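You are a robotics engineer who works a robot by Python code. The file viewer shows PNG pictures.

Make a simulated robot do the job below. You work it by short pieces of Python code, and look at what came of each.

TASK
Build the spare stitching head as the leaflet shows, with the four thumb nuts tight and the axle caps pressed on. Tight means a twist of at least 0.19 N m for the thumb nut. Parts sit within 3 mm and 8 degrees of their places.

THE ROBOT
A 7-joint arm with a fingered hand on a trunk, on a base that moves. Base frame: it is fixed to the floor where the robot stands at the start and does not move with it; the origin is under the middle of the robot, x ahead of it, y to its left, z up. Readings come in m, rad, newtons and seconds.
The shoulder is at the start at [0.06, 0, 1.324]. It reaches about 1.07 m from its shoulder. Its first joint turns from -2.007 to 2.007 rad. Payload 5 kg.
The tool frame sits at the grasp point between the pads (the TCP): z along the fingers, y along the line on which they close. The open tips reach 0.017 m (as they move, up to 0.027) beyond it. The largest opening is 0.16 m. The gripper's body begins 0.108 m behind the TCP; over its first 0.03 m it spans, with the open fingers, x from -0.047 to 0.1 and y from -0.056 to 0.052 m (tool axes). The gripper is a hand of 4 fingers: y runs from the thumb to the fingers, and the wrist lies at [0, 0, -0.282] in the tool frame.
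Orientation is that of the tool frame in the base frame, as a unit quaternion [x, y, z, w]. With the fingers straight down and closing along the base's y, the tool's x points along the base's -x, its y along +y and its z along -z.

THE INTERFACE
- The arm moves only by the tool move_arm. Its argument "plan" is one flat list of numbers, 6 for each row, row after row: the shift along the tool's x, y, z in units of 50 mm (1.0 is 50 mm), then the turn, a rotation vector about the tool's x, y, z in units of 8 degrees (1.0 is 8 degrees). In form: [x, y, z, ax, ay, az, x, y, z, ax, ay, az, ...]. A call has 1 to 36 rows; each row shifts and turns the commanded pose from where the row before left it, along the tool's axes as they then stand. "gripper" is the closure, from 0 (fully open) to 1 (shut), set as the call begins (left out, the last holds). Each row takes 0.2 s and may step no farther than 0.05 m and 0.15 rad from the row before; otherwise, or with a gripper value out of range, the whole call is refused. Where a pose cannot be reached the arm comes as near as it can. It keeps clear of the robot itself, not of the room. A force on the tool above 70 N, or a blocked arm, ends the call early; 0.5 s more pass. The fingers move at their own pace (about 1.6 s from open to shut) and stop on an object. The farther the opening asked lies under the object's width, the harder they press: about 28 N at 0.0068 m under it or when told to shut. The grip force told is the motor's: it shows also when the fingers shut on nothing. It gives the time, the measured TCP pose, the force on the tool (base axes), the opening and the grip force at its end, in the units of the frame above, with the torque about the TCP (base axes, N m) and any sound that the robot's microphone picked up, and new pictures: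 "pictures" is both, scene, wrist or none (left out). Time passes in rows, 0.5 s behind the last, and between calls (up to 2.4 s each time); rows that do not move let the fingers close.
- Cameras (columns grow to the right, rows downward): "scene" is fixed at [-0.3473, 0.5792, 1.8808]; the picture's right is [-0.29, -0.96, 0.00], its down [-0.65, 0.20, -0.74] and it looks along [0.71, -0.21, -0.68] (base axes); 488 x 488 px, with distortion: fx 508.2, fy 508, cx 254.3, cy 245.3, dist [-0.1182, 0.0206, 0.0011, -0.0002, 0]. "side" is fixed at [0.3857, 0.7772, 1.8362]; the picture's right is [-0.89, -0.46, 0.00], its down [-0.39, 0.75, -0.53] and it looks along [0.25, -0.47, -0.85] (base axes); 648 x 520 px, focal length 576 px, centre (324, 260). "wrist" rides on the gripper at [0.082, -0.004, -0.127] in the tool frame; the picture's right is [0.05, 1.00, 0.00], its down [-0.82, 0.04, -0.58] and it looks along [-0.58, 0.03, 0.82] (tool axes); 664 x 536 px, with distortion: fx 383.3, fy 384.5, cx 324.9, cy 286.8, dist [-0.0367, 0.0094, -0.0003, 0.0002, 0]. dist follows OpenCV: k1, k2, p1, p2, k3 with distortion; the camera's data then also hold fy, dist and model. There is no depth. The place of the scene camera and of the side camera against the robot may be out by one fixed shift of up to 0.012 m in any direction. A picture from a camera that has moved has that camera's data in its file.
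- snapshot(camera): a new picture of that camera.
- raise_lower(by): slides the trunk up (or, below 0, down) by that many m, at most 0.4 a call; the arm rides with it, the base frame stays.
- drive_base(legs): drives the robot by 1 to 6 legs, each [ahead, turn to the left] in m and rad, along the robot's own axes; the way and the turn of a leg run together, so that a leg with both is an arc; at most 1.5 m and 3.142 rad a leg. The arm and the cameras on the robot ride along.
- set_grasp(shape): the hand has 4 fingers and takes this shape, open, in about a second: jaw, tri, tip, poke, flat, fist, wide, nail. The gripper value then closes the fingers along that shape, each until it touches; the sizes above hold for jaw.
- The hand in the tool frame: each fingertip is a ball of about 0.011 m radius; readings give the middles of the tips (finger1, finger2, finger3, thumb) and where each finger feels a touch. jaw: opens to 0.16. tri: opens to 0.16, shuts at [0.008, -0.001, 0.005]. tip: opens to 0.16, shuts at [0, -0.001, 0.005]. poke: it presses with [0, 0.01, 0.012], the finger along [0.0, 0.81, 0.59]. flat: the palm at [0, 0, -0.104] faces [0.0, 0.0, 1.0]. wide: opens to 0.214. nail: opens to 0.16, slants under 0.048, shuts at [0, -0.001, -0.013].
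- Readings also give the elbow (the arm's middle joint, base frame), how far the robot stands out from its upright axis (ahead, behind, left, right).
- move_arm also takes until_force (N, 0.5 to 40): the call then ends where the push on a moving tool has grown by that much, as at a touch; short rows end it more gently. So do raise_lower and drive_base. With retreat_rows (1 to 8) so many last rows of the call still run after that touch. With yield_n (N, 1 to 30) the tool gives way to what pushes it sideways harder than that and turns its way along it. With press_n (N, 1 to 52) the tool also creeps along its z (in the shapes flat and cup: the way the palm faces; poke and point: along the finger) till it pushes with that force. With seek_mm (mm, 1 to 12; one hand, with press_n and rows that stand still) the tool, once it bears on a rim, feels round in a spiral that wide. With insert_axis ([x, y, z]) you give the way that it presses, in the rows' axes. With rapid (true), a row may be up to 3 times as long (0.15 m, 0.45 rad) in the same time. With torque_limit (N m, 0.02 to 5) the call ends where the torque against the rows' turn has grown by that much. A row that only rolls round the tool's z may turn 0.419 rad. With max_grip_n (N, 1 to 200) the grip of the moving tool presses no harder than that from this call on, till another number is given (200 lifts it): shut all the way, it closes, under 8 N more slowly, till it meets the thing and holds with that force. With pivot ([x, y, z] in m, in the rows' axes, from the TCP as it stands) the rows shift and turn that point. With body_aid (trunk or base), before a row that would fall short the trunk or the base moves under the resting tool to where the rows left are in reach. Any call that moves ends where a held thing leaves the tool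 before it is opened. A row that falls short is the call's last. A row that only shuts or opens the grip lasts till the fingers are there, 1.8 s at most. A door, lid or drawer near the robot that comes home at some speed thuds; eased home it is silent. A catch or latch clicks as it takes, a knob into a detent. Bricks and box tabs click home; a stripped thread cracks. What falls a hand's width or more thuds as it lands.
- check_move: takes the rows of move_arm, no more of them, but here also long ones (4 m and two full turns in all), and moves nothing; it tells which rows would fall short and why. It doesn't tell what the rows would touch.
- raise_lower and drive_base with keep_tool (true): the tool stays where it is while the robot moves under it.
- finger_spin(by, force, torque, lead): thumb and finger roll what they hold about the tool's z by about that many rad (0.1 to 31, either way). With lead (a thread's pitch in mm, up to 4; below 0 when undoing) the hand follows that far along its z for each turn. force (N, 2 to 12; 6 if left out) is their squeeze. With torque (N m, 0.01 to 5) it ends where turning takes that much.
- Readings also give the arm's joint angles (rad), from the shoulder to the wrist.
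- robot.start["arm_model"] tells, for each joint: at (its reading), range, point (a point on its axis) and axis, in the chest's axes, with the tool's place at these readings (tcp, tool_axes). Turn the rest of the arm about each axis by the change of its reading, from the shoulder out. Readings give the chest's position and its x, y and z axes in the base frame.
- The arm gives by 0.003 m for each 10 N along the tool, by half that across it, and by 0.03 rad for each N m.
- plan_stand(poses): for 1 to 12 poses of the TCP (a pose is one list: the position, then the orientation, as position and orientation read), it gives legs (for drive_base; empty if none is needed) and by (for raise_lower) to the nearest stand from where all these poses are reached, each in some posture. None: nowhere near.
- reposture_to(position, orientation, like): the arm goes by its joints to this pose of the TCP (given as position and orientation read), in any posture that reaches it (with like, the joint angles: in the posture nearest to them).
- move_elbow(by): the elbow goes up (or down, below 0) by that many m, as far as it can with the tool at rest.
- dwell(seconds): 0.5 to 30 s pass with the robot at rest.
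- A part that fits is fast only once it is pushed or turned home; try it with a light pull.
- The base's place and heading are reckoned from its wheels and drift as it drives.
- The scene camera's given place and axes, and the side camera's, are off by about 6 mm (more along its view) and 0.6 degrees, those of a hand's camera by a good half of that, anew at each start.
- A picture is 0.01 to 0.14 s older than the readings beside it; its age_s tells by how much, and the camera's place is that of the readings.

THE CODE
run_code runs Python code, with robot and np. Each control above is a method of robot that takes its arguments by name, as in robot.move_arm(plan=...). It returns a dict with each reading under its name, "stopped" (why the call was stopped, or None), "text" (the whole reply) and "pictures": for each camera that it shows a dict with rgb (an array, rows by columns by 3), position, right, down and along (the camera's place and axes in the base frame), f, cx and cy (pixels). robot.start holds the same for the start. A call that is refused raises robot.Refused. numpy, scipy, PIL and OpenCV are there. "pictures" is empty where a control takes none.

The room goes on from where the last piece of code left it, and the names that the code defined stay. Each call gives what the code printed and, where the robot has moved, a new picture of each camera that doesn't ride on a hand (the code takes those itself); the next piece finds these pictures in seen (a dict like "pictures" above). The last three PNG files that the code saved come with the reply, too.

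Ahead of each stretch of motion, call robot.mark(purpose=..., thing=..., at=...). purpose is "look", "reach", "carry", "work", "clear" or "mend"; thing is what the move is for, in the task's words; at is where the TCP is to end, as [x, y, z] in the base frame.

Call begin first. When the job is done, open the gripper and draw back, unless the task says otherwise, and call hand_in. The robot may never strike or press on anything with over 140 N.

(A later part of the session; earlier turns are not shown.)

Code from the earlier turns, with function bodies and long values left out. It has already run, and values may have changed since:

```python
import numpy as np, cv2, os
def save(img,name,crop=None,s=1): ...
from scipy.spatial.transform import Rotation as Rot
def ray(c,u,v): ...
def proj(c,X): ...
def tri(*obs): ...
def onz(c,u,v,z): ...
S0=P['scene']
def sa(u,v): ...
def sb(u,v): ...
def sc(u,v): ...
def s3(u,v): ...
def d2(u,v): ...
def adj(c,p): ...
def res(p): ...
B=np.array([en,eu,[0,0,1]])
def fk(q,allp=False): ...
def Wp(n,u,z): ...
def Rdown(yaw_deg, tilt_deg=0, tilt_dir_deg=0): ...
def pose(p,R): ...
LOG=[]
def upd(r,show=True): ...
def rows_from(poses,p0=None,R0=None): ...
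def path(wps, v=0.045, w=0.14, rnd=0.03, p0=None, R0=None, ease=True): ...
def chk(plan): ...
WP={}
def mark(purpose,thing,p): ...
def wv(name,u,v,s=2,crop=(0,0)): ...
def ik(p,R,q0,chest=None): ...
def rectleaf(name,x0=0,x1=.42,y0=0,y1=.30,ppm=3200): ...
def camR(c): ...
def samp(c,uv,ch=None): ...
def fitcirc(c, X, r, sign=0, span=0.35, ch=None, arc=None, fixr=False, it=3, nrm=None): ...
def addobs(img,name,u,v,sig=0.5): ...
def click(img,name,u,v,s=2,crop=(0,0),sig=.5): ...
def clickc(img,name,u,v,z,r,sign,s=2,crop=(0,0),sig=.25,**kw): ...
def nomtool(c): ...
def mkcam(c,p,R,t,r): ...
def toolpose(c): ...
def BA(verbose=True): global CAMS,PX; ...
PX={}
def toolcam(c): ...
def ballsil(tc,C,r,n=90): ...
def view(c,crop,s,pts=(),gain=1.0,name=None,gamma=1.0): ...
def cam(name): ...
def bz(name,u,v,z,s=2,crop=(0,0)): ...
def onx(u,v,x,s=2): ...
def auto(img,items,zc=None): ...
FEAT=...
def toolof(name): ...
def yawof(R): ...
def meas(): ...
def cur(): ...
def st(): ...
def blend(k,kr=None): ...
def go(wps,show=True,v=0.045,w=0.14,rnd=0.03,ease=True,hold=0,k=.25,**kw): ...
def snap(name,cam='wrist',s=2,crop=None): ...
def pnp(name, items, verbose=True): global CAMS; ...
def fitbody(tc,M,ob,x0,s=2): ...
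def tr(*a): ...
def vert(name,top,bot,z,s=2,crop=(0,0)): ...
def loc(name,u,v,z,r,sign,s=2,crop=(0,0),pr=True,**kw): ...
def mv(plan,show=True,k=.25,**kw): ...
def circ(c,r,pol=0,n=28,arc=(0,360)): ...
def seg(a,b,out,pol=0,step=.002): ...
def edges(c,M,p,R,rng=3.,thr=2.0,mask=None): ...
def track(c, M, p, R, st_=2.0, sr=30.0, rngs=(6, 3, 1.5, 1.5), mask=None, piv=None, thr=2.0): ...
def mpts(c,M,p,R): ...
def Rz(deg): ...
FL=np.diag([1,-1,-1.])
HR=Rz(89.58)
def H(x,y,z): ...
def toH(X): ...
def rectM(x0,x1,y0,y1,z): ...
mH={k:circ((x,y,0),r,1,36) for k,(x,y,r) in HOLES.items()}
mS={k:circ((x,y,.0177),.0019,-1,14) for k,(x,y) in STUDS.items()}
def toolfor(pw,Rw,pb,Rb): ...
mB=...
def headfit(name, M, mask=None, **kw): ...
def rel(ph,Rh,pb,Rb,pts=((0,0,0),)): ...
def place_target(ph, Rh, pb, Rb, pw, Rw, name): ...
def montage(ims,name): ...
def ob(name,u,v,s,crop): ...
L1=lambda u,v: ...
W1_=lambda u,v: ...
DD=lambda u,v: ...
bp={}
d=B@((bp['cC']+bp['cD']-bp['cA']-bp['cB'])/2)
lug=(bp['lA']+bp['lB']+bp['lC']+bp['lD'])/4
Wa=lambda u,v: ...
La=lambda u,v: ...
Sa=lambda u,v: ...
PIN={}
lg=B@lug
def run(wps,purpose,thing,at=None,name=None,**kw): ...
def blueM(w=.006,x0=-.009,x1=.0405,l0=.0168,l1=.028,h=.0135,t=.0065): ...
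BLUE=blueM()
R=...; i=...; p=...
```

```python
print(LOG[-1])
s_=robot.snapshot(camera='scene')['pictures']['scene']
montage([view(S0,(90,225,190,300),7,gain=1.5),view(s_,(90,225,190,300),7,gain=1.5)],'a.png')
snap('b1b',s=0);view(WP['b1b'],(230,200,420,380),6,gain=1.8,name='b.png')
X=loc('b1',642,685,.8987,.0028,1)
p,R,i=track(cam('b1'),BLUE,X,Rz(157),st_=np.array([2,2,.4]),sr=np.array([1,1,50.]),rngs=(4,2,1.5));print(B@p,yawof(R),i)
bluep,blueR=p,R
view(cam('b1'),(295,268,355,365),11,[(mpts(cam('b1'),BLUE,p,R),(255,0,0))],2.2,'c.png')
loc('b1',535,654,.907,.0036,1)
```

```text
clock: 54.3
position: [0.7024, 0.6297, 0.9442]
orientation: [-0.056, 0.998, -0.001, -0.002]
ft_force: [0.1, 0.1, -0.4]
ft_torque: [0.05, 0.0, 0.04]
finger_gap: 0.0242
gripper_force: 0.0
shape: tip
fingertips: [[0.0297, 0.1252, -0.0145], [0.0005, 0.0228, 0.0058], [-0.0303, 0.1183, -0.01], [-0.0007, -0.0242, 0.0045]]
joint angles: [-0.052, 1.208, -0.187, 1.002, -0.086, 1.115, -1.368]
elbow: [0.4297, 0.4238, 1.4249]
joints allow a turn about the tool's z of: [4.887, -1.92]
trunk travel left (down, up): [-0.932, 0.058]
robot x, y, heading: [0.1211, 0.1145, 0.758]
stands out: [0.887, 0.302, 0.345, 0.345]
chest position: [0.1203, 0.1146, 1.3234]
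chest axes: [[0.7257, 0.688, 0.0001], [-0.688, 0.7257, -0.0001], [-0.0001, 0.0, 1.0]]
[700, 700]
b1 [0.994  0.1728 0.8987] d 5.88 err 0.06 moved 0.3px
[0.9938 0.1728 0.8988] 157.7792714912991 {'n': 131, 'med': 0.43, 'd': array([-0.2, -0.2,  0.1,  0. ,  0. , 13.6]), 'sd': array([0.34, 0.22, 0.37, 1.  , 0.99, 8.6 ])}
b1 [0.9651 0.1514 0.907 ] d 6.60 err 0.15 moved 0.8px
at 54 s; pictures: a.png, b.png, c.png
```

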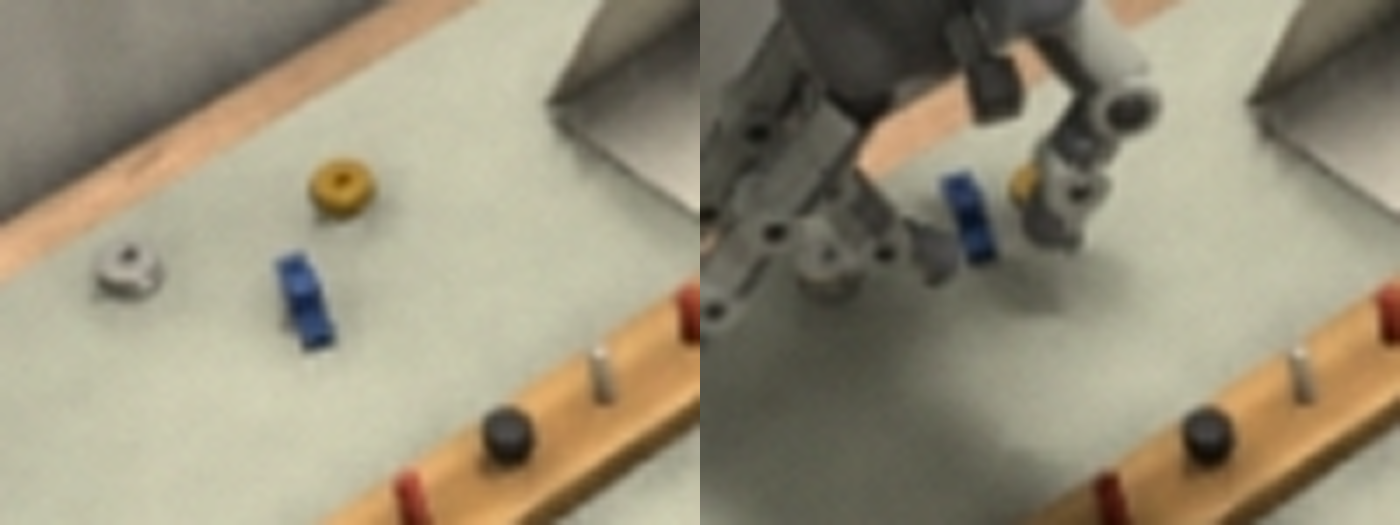

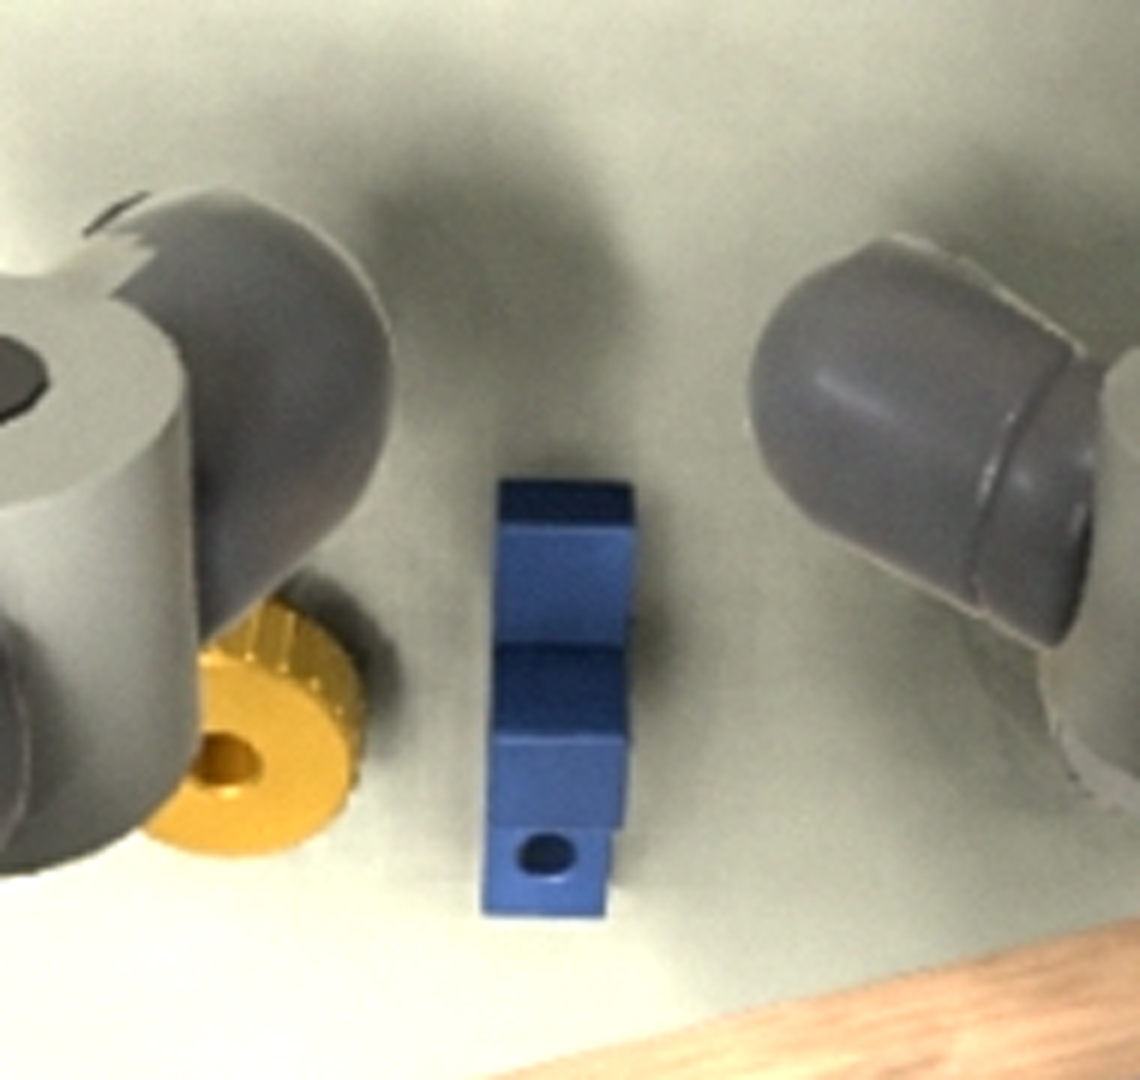

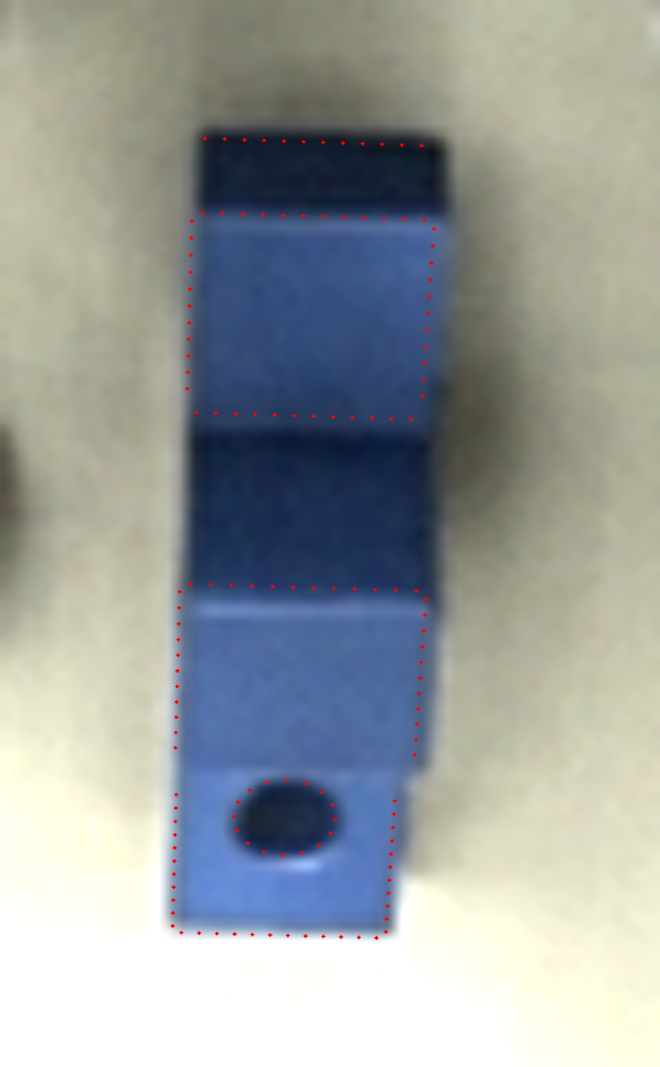

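```python
BLUE=blueM(w=.0065,x0=-.0088,x1=.0405,l0=.015,l1=.027,h=.0137,t=.007)
p,R,i=track(cam('b1'),BLUE,bluep,blueR,st_=np.array([2,2,.4]),sr=np.array([1,1,50.]),rngs=(2,1.5));print(B@p,yawof(R),i);bluep,blueR=p,R
def lean(R,x=0,y=0):
    # fingers lean toward tool +x / +y by so many degrees
    return R@Rot.from_rotvec(np.radians([-y,x,0])).as_matrix()
Rg=lean(Rdown(yawof(blueR)),x=-6,y=2)
g=bluep+blueR@[.0215,0,0];g[2]=.9138;g=g-Rg@[0,-.0005,0]
print(B@g,B@Rg[:,1])
g0=g+blueR@[.027,0,0]
r=run([(g0+[0,0,.006]+blueR@[.002,0,0],Rg),(g0,Rg),(g,Rg)],'reach','blue part',name='b2',v=.009,rnd=.003)
```

```text
[0.9937 0.173  0.8989] 157.30782531834626 {'n': 144, 'med': 0.18, 'd': array([-0.2,  0.2,  0.1,  0. , -0.1, -8.2]), 'sd': array([0.3 , 0.14, 0.36, 1.  , 0.99, 5.79])}
[0.9741 0.1818 0.9138] [0.3839 0.9227 0.0348]
t 56.6 nuz [0.9733 0.1826 0.9137] yaw 157.28 cmd-meas [ 0.8 -0.8  0.1] -0.08 zax [ 0.1072 -0.0035] F [-0.2  0.5  0.4] T [ 0.03 -0.02  0.  ] gap 0.0242 grip 0.0 stopped: None
   tips [0.0005, 0.0228, 0.0058] [-0.0007, -0.0242, 0.0045] q [-0.01, 1.33, -0.188, 0.836, -0.075, 1.035, -1.356] {'touch': [None, None, None, [-0.0097, -0.0318, 0.0063]]}
at 57 s; pictures: scene, side, b2.png
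```

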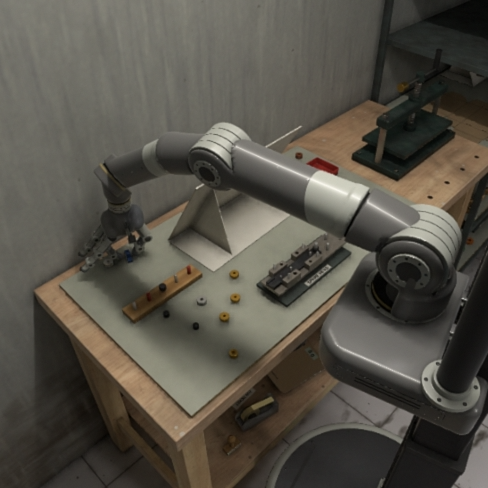

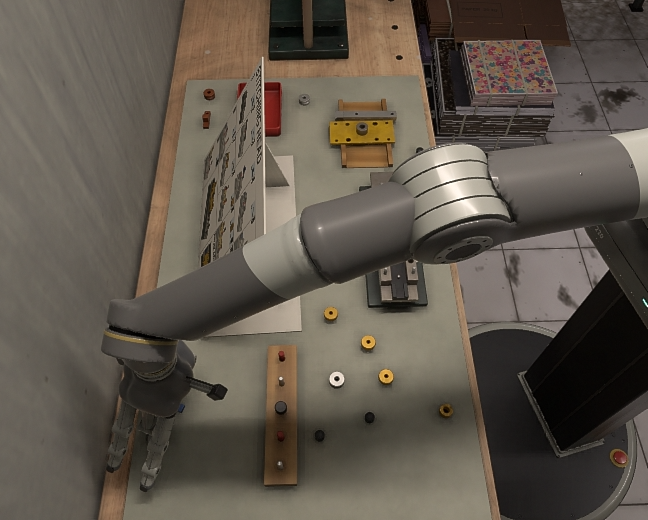

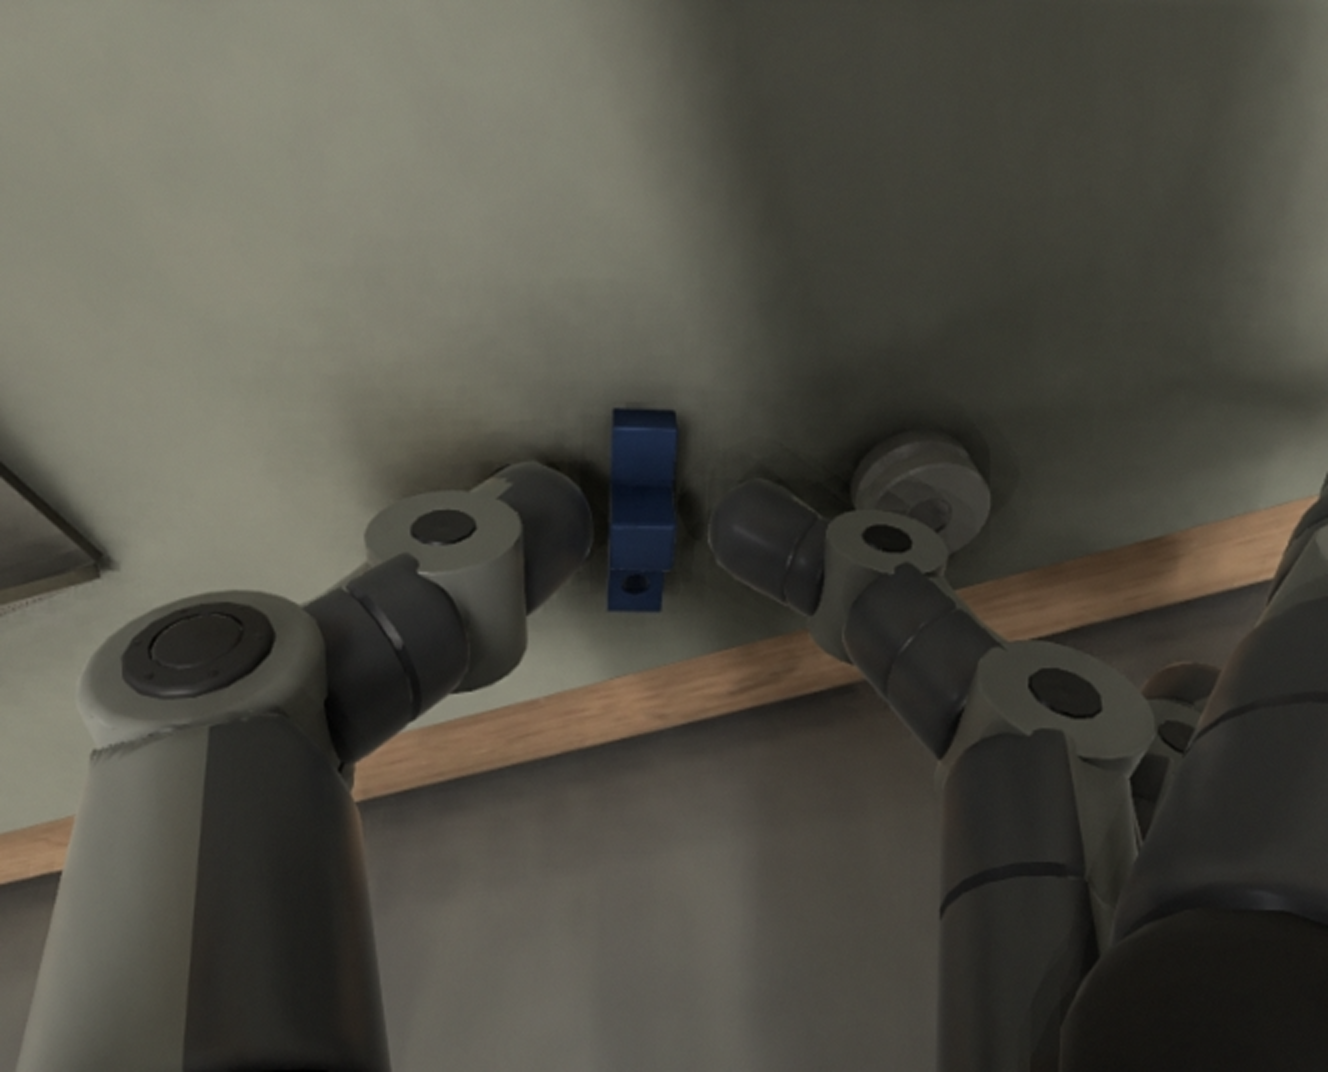

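```python
def intool(name,pw,Rw):
    p,R=toolpose(WP[name]);return R.T@(pw-p),R.T@Rw
tc=toolcam(WP['b2']);pb,Rb=intool('b2',bluep,blueR)
pb,Rb,i=track(tc,BLUE,pb,Rb,st_=np.array([1,1,.4]),sr=np.array([2,2,10.]),rngs=(3,1.5));print(pb+Rb@[.021,0,.0137],i)
dy=(pb+Rb@[.021,0,.0137])[1]+.0002
p,R=cur()
mark('carry','blue part',H(.081,0,.009))
r=go([(p+R@[0,dy,0],R)],gripper=1,max_grip_n=8,hold=3)
p,R=cur()
r=go([(p+[0,0,.02],R)],v=.01)
c=snap('b3',s=0);tc=toolcam(c)
pb,Rb,i=track(tc,BLUE,pb-[0,dy,0],Rb,st_=1.5,sr=60,rngs=(5,3,1.5));print(pb+Rb@[.021,0,.0137],np.degrees(Rot.from_matrix(Rb@FL).as_rotvec()),i)
view(tc,(250,180,400,330),7,[(mpts(tc,BLUE,pb,Rb),(255,0,0))],2.2,'a.png')
```

```text
[-0.0015 -0.0005  0.0016] {'n': 86, 'med': 0.17, 'd': array([ 0.3,  0.1, -0.1, -0. , -0.4,  0.1]), 'sd': array([0.2 , 0.34, 0.34, 2.  , 1.94, 8.47])}
t 58.9 nuz [0.9721 0.1827 0.9127] yaw 157.16 cmd-meas [ 1.7 -1.   1.1] 0.06 zax [ 0.1072 -0.0036] F [-0.  -0.1 -0.3] T [-0.01  0.02  0.05] gap 0.0106 grip 8.2 stopped: None
   tips [-0.0002, 0.0128, 0.0067] [0.0002, -0.018, 0.0035] q [-0.01, 1.332, -0.188, 0.834, -0.075, 1.033, -1.356] {'mean force': [-0.02, 0.04, 0.11], 'touch': [None, [0.0006, 0.0055, 0.0056], None, [-0.0006, -0.0076, 0.0043]]}
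t 60.2 nuz [0.9714 0.1821 0.9346] yaw 157.28 cmd-meas [ 2.  -0.1 -1.1] -0.07 zax [ 0.1072 -0.0035] F [-0.2  0.2 -0.1] T [-0.01  0.02  0.  ] gap 0.0106 grip 7.9 stopped: None
   tips [-0.0002, 0.0128, 0.0067] [0.0002, -0.018, 0.0035] q [-0.014, 1.29, -0.188, 0.866, -0.082, 1.047, -1.361] {'touch': [None, [-0.0005, 0.0054, 0.0055], None, [0.0007, -0.0074, 0.0039]]}
[-0.0016 -0.002   0.0013] [1.8297 6.0877 0.3723] {'n': 131, 'med': 0.21, 'd': array([ 0. , -1.8, -0.2, -4.9,  6.7,  5.5]), 'sd': array([ 0.41,  0.13,  0.6 , 13.45,  6.94,  5.68])}
at 60 s; pictures: scene, side, a.png
```

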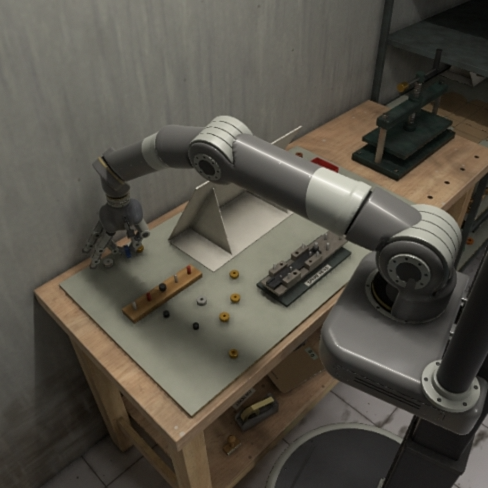

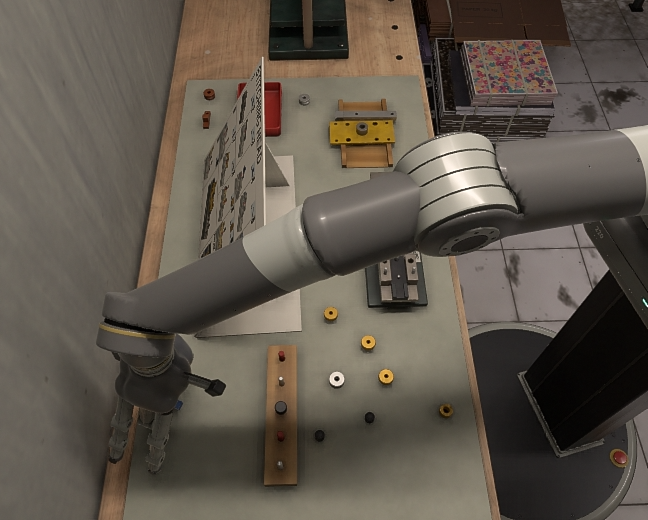

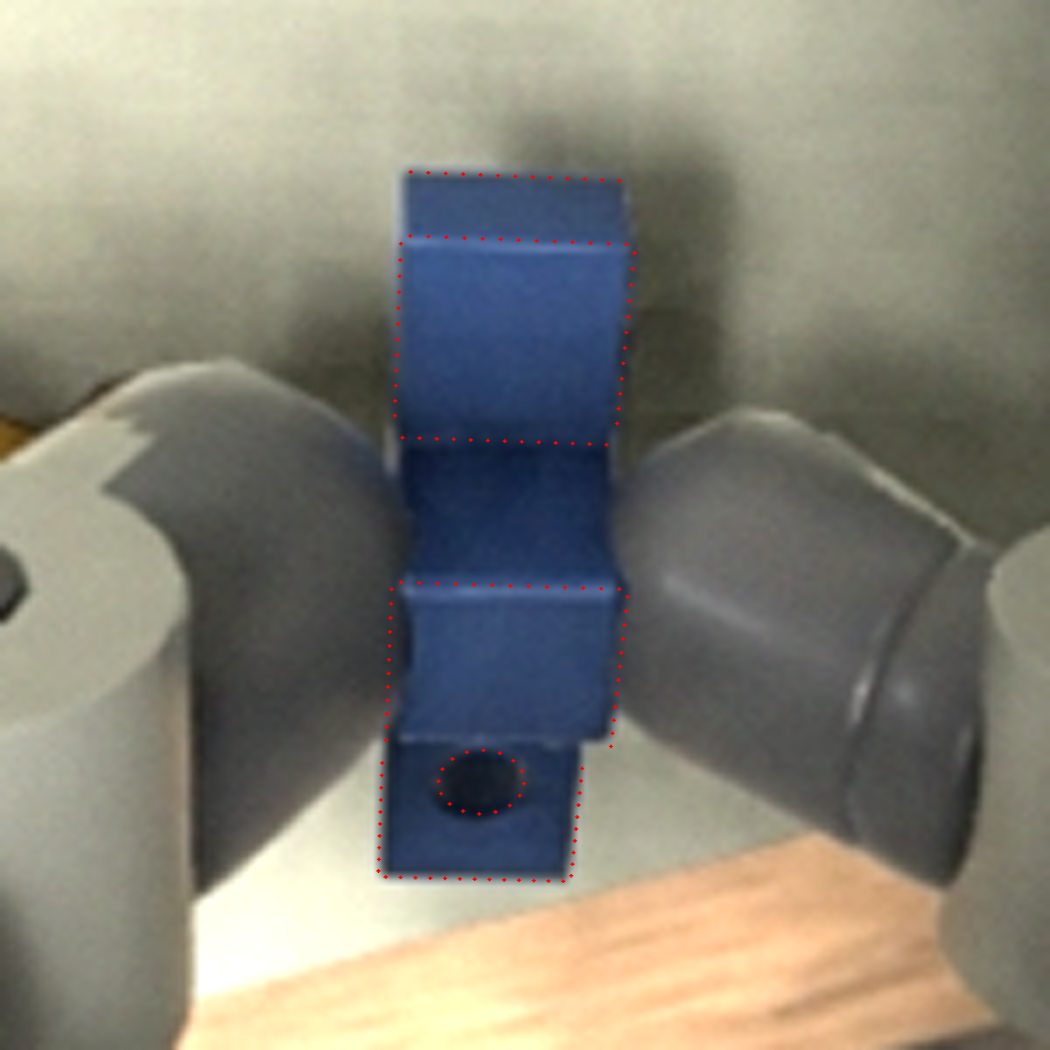

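```python
pt,Rt=toolfor(H(.0591,0,.009),HR,pb,Rb);print(B@pt,yawof(Rt))
p,R=cur()
r=run([(Wp(.92,.195,.99),R),(Wp(.70,.17,1.02),Rdown(130)),(pt+Wp(0,.01,.035),Rt),(pt,Rt)],'carry','blue part',pt-[0,0,.014],'b4',rnd=.05,v=.04)
M3=np.vstack([mH['FL'],mH['BL'],mH['BR'],mH['FR'],mS['FL'],mS['BL'],mS['FR'],mS['BR']])
```

```text
[ 0.582  -0.0015  0.9777] 89.85600088886551
t 63.6 nuz [ 0.5814 -0.0011  0.9762] yaw 89.78 cmd-meas [ 0.6 -0.4  1.5] 0.08 zax [ 0.0293 -0.11  ] F [-0.1 -0.3 -0.6] T [-0.02 -0.02  0.  ] gap 0.0105 grip 8.3 stopped: None
   tips [-0.0002, 0.0128, 0.0067] [0.0002, -0.018, 0.0035] q [-0.054, 0.586, -0.393, 2.388, 0.503, 0.232, -0.635] {'touch': [None, [0.0002, 0.0049, 0.0072], None, [0.0007, -0.0074, 0.0043]]}
at 64 s; pictures: scene, side, b4.png
```

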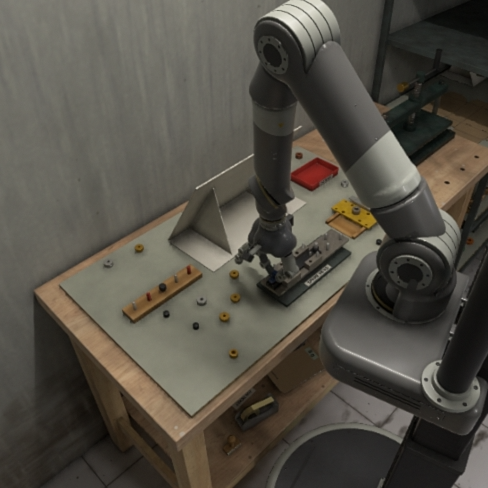

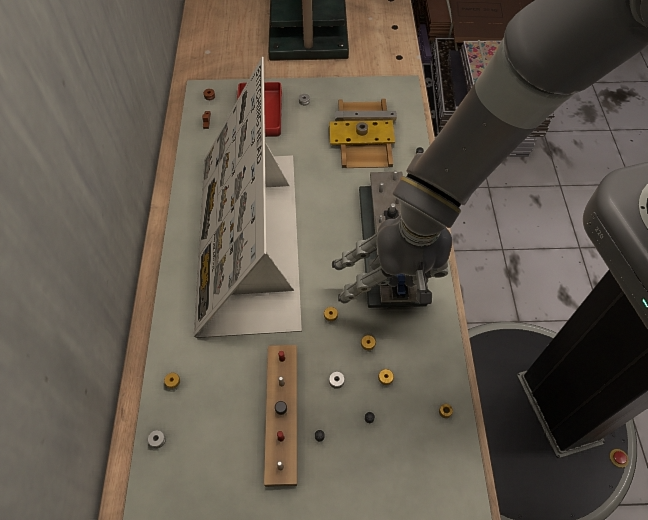

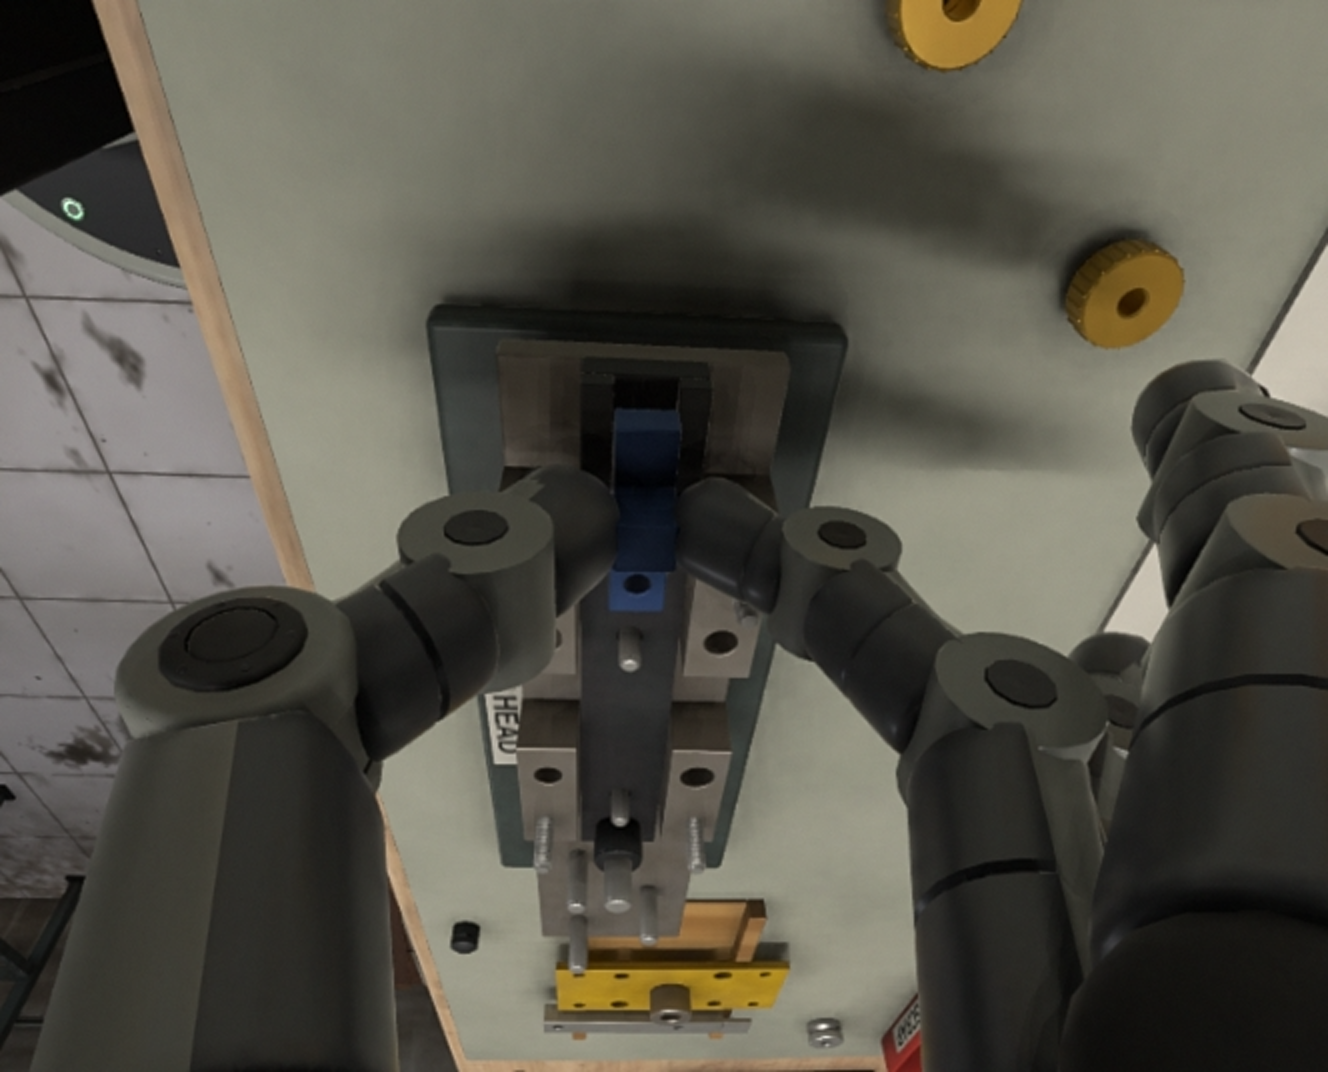

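```python
FEAT.update({k:(.0037,1) for k in('n1','n2','n3','n4')})
auto('k10',['hFL','hBL','sFL','sBL']);auto('k11',['hFL','hBL','hBR','sFL','sBL']);auto('k12',['hFL','hBL','hBR','sFL','n1']);auto('b4',['hBL','hBR','hFR','n1'])
click('k12','aL',536,762,sig=.5);click('k12','aB',607,821,sig=.5);click('k12','aR',527,859,sig=.5);click('k12','sBR',672,686,sig=.5);click('k12','gR',595,645,sig=.5);click('k12','gL',629,422,sig=.7)
click('b4','gL',630,665,sig=.5);click('b4','aL',576,906,sig=.6);click('b4','aB',649,940,sig=.6);click('b4','aR',578,968,sig=.6)
BA(False)
for k in ['hBL','hBR','hFL','hFR','gL','gR','sBL','sBR','sFL','sFR','aL','aB','aR']: print(k,np.round(toH(PX[k])*1000,2))
```

```text
k10 hFL d nu [0.0287 0.1386] dia 11.20 err 0.03 
k10 hBL d nu [ 0.2566 -0.2767] dia 8.07 err 0.16 REJECT
k10 sFL d nu [ 0.0087 -0.1783] dia 3.97 err 0.02 
k10 sBL d nu [-0.1323  0.3022] dia 4.00 err 0.03 
k11 hFL d nu [-0.2143  1.0409] dia 11.11 err 0.03 
k11 hBL d nu [-0.7321  1.1938] dia 9.23 err 0.05 
k11 hBR d nu [-0.6682  1.8103] dia 10.81 err 0.06 
k11 sFL d nu [-0.1464  0.6727] dia 3.92 err 0.01 
k11 sBL d nu [-0.6628  1.042 ] dia 4.04 err 0.05 
k12 hFL d nu [ 0.0239 -0.0432] dia 11.14 err 0.04 
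k12 hBL d nu [-0.1692  0.0326] dia 9.26 err 0.08 
k12 hBR d nu [-0.0931  0.2252] dia 10.82 err 0.05 
k12 sFL d nu [ 0.0282 -0.2256] dia 3.93 err 0.03 
k12 n1 d nu [ 0.1986 -0.48  ] dia 7.84 err 0.04 
b4 hBL d nu [-0.1977  2.0401] dia 8.86 err 0.04 
b4 hBR d nu [-0.1033  2.2366] dia 10.67 err 0.05 
b4 hFR d nu [0.0472 2.1902] dia 8.62 err 0.07 
b4 n1 d nu [0.2926 1.1702] dia 7.81 err 0.07 
cal [-0.0608 -1.4733  2.1939 -4.1207 -2.5393 -2.962 ] sd [0.363  0.4147 0.6826 0.9661 0.9699 1.3599] rms 0.5048773480938136
hBL [ 31.2  -23.03  -0.45]
hBR [-30.77 -23.04  -0.45]
hFL [31.22 23.83 -0.4 ]
hFR [-30.68  23.91  -0.42]
gL [20.24  0.37 -1.52]
gR [-59.69   0.42  -1.54]
sBL [ 56.98 -24.77  17.36]
sBR [-56.57 -24.43  17.3 ]
sFL [57.06 25.29 17.38]
sFR [-56.41  25.51  17.33]
aL [-116.45   15.48    2.  ]
aB [-146.45  -14.24    1.95]
aR [-176.3    15.39    1.99]
at 64 s; pictures: none, as the robot has not moved
```

```python
HP=np.mean([PX[k] for k in('hBL','hBR','hFL','hFR')],0)
d=B@(PX['hBL']+PX['hFL']+PX['sBL']+PX['sFL']-PX['hBR']-PX['hFR']-PX['sBR']-PX['sFR']);HR=Rz(np.degrees(np.arctan2(d[1],d[0])));print(B@HP,yawof(HR))
HOLES=dict(BL=(.031,-.0235,.0045),BR=(-.031,-.0235,.0055),FL=(.031,.0235,.0055),FR=(-.031,.0235,.0045))
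STUDS=dict(BL=(.05675,-.025),BR=(-.05675,-.025),FL=(.05675,.025),FR=(-.05675,.025))
AXL=dict(aL=(-.1167,.015),aB=(-.1467,-.0148),aR=(-.1766,.015))
mH={k:circ((x,y,0),r,1,36) for k,(x,y,r) in HOLES.items()}
mS={k:circ((x,y,.0178),.00195,-1,14) for k,(x,y) in STUDS.items()}
mG=dict(L=circ((.02,0,-.0011),.002,-1,12),R=circ((-.06,0,-.0011),.002,-1,12))
M3=np.vstack([mH['BL'],mH['BR'],mH['FR'],mG['L'],mB['BR'][mB['BR'][:,0]>-.04],mB['FR'][mB['FR'][:,0]>-.04]])
tc,ph,Rh=headfit('b4',M3)
print('n1',toH(loc('b4',1132,302,PX['n1'][2],.0038,1)),toH(PX['n1']))
pb,Rb,i=track(tc,BLUE,pb,Rb,st_=.5,sr=np.array([10,30,10]),rngs=(2,1.5));print(pb+Rb@[.021,0,.0137],np.degrees(Rot.from_matrix(Rb@FL).as_rotvec()),i)
rel(ph,Rh,pb,Rb,[(0,0,-.007),(.04,0,-.007)])
view(tc,(240,160,410,440),5,[(mpts(tc,BLUE,pb,Rb),(255,0,0)),(mpts(tc,M3,ph,Rh),(0,255,0)),(proj(tc,[ph+Rh@[.099,y,-.007] for y in(-.0135,-.0075,.0075,.0135)]),(255,255,0))],2.2,'a.png')
```

```text
[ 0.5791 -0.0832  0.9534] 89.47621644837096
head {'n': 180, 'med': 0.24, 'd': array([ 0.5,  0.3,  0.1, -0.1,  0.3, -0.7]), 'sd': array([0.41, 0.22, 0.47, 1.9 , 1.8 , 2.06])} tool [ 0.5817 -0.0012  0.9764] yaw 89.79 cmd-true [ 0.2 -0.3  0.9] 0.05
b4 [0.7037 0.0247 0.9072] d 7.83 err 0.07 moved 0.6px
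n1 [ 0.109  -0.1237 -0.0461] [ 0.109  -0.1234 -0.0461]
[-0.0018 -0.0017  0.0014] [1.8411 5.2533 0.7397] {'n': 68, 'med': 0.28, 'd': array([ -0.3,   0.2,  -0.2,   0.6, -14.7,   6.2]), 'sd': array([ 0.33,  0.19,  0.42,  8.91, 14.02,  6.11])}
in head: rot [ 0.08  0.91 -0.35] [array([58.76, -0.09,  1.43]), array([98.76, -0.34,  0.79])]
at 64 s; pictures: a.png
```

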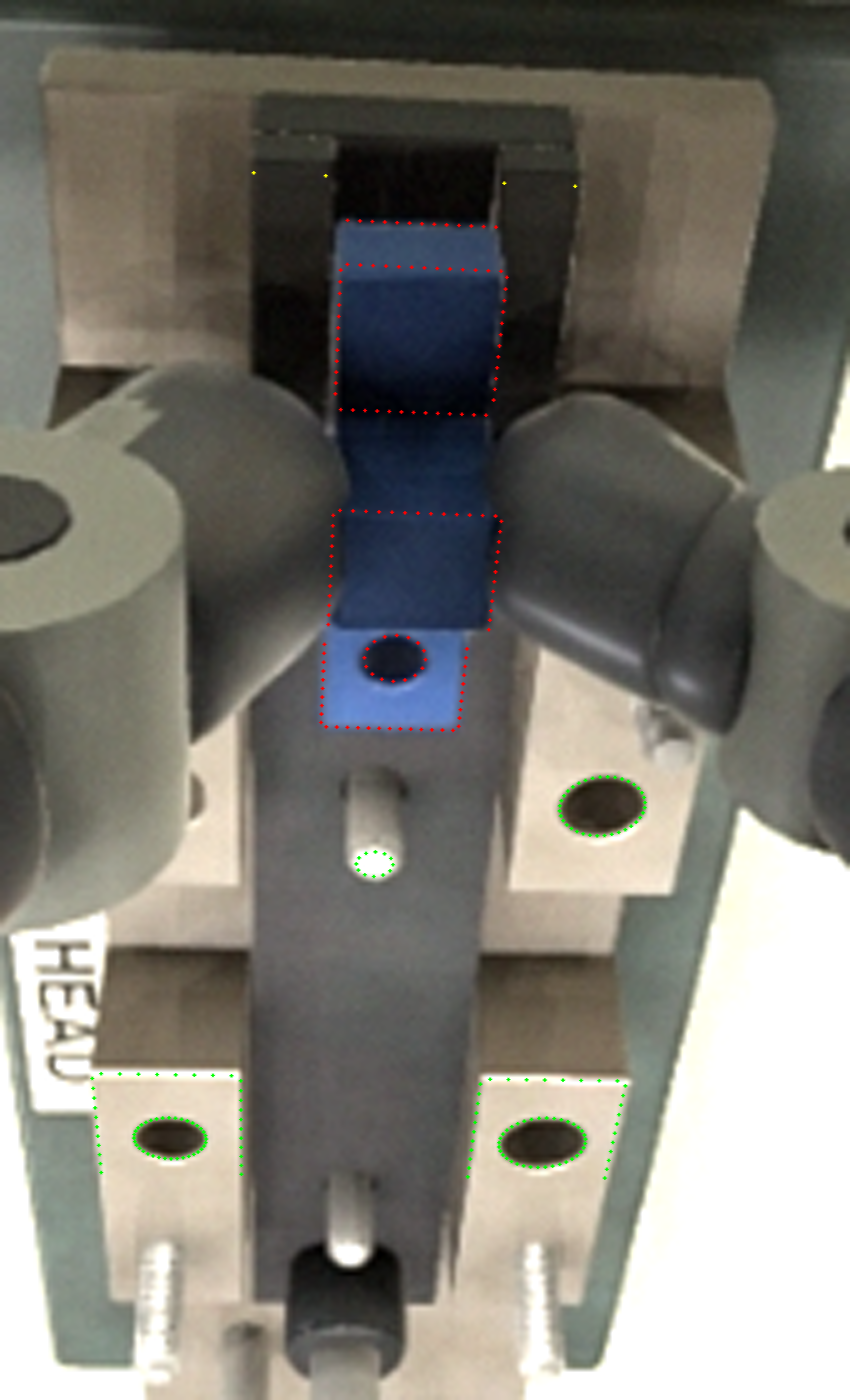

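```python
p,R=cur()
r=go([(p+HR@[.0002,-.0001,-.0145],R)],v=.0025,ease=False,until_force=2.5)
c=snap('b5',s=0)
tc,ph,Rh=headfit('b5',M3)
pb2,Rb2,i=track(tc,BLUE,pb,Rb,st_=.7,sr=np.array([10,30,10]),rngs=(3,2,1.5));print(i)
rel(ph,Rh,pb2,Rb2,[(0,0,-.007),(.04,0,-.007)])
view(tc,(240,160,410,440),5,[(mpts(tc,BLUE,pb2,Rb2),(255,0,0))],2.2,'a.png')
```

```text
t 65.5 nuz [ 0.5826 -0.0011  0.9657] yaw 89.78 cmd-meas [-0.6 -0.1 -2.9] 0.06 zax [ 0.0293 -0.11  ] F [-0.8  0.1  0.6] T [-0.   -0.01 -0.01] gap 0.0106 grip 8.7 stopped: stopped in row 6: the force on the tool changed by as much as was asked; the commanded pose now lies on the row's line, as far along as the tool got
   tips [-0.0002, 0.0128, 0.0067] [0.0002, -0.018, 0.0035] q [-0.016, 0.614, -0.351, 2.381, 0.527, 0.195, -0.641] {'touch': [None, [0.0011, 0.0055, 0.0077], None, [0.0002, -0.008, 0.0047]], 'stopped in row 6': "the force on the tool changed by as much as was asked; the commanded pose now lies on the row's line, as far along as the tool got"}
head {'n': 180, 'med': 0.27, 'd': array([ 0.2, -0. , -0.4,  0. ,  0.1, -0.2]), 'sd': array([0.43, 0.22, 0.45, 1.89, 1.8 , 2.07])} tool [ 0.5824 -0.0008  0.965 ] yaw 89.80 cmd-true [ 0.1 -0.3  0.7] 0.02
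{'n': 70, 'med': 0.32, 'd': array([-0.2, -0. , -0. , -0. , -6.1,  0.7]), 'sd': array([ 0.44,  0.21,  0.57,  9.62, 11.83,  6.74])}
in head: rot [ 0.15  1.29 -0.4 ] [array([58.82, -0.8 , -9.91]), array([ 98.81,  -1.07, -10.81])]
at 66 s; pictures: scene, side, a.png
```

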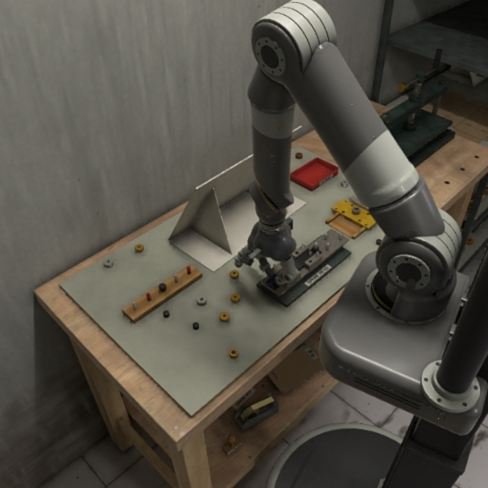

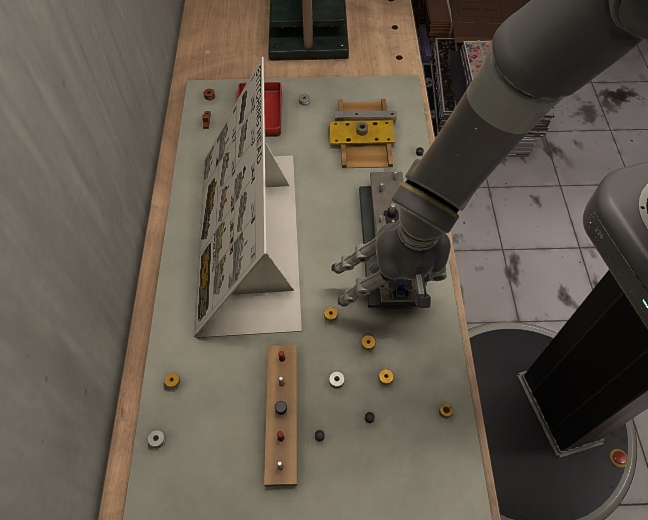

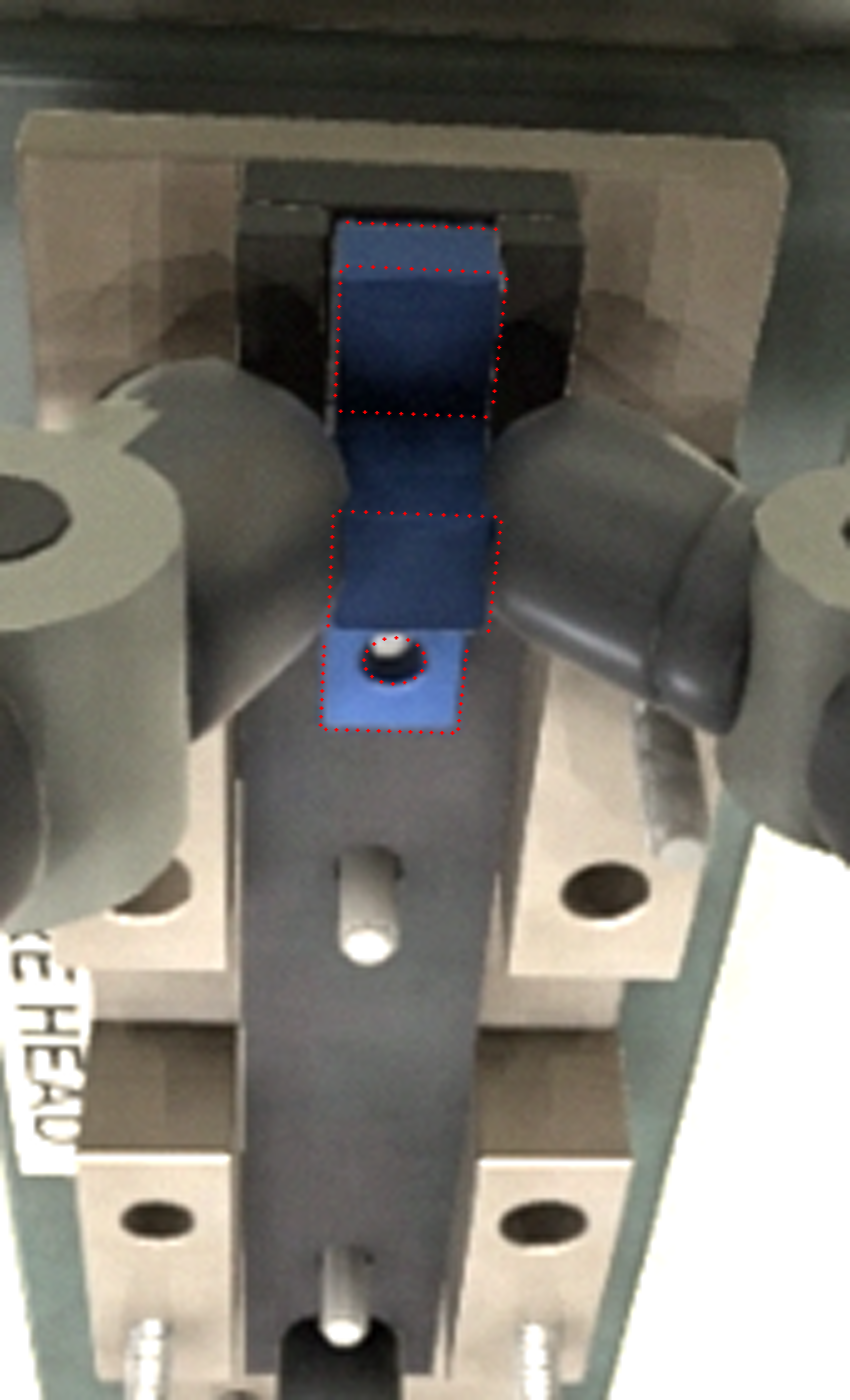

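```python
mark('clear','blue part',cur()[0]+[0,0,.04])
r=mv([0]*6*2,gripper=.87)
p,R=cur()
r=go([(p+[0,0,.03],R)],v=.02,show=False)
c=snap('b6',s=0);tc,ph,Rh=headfit('b6',M3)
pb2,Rb2,i=track(tc,BLUE,ph+Rh@[.059,0,-.005],Rh,st_=1.,sr=np.array([10,30,10]),rngs=(3,2,1.5));print(i)
rel(ph,Rh,pb2,Rb2,[(0,0,-.007),(.04,0,-.007)])
view(tc,(240,120,410,400),5,[(mpts(tc,BLUE,ph+Rh@[.059,0,-.005],Rh),(255,0,0))],2.2,'a.png')
Rg=lean(Rdown(-2.1),y=1.5)
r=run([(Wp(.585,-.04,1.03),Rdown(80)),(Wp(.605,-.42,1.02),Rdown(5)),(Wp(.615,-.485,.965),Rg)],'reach','grey bar',Wp(.603,-.466,.9165),'g1',gripper=.625,rnd=.05)
```

```text
t 67.0 nuz [ 0.5825 -0.0011  0.9658] yaw 89.78 cmd-meas [ 0.1 -0.  -0.1] 0.04 zax [ 0.0293 -0.11  ] F [-0.4 -0.   0.5] T [ 0.01 -0.   -0.01] gap 0.0217 grip 0.1 stopped: None
   tips [-0.0002, 0.0209, 0.0057] [0.0001, -0.0229, 0.0038] q [-0.017, 0.614, -0.351, 2.382, 0.525, 0.195, -0.639] {'mean force': [-0.08, 0.14, 0.2]}
head {'n': 180, 'med': 0.2, 'd': array([ 0.4,  0.3,  0.3, -0.1,  0.5, -0.1]), 'sd': array([0.4 , 0.23, 0.51, 1.91, 1.83, 2.06])} tool [ 0.5824 -0.0006  0.9953] yaw 89.77 cmd-true [ 0.4 -0.4  0.5] 0.02
{'n': 58, 'med': 0.25, 'd': array([-0.5,  0.8, -0.4,  0.8, -7.6,  1. ]), 'sd': array([ 0.51,  0.22,  0.85,  9.27, 14.78,  8.68])}
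in head: rot [ 0.04  0.43 -0.08] [array([ 58.47,  -0.76, -11.56]), array([ 98.47,  -0.81, -11.86])]
t 71.4 nuz [ 0.6162 -0.485   0.9661] yaw -2.31 cmd-meas [-1.2 -0.  -1.1] 0.21 zax [ 0.005  -0.0264] F [-0.3 -0.2 -0.4] T [-0.02  0.02  0.02] gap 0.0608 grip 0.0 stopped: None
   tips [0.0, 0.0411, 0.0061] [0.0002, -0.0428, 0.0039] q [0.738, 1.187, -0.764, 1.306, 0.565, 1.131, -0.115]
at 71 s; pictures: scene, side, a.png, g1.png
```

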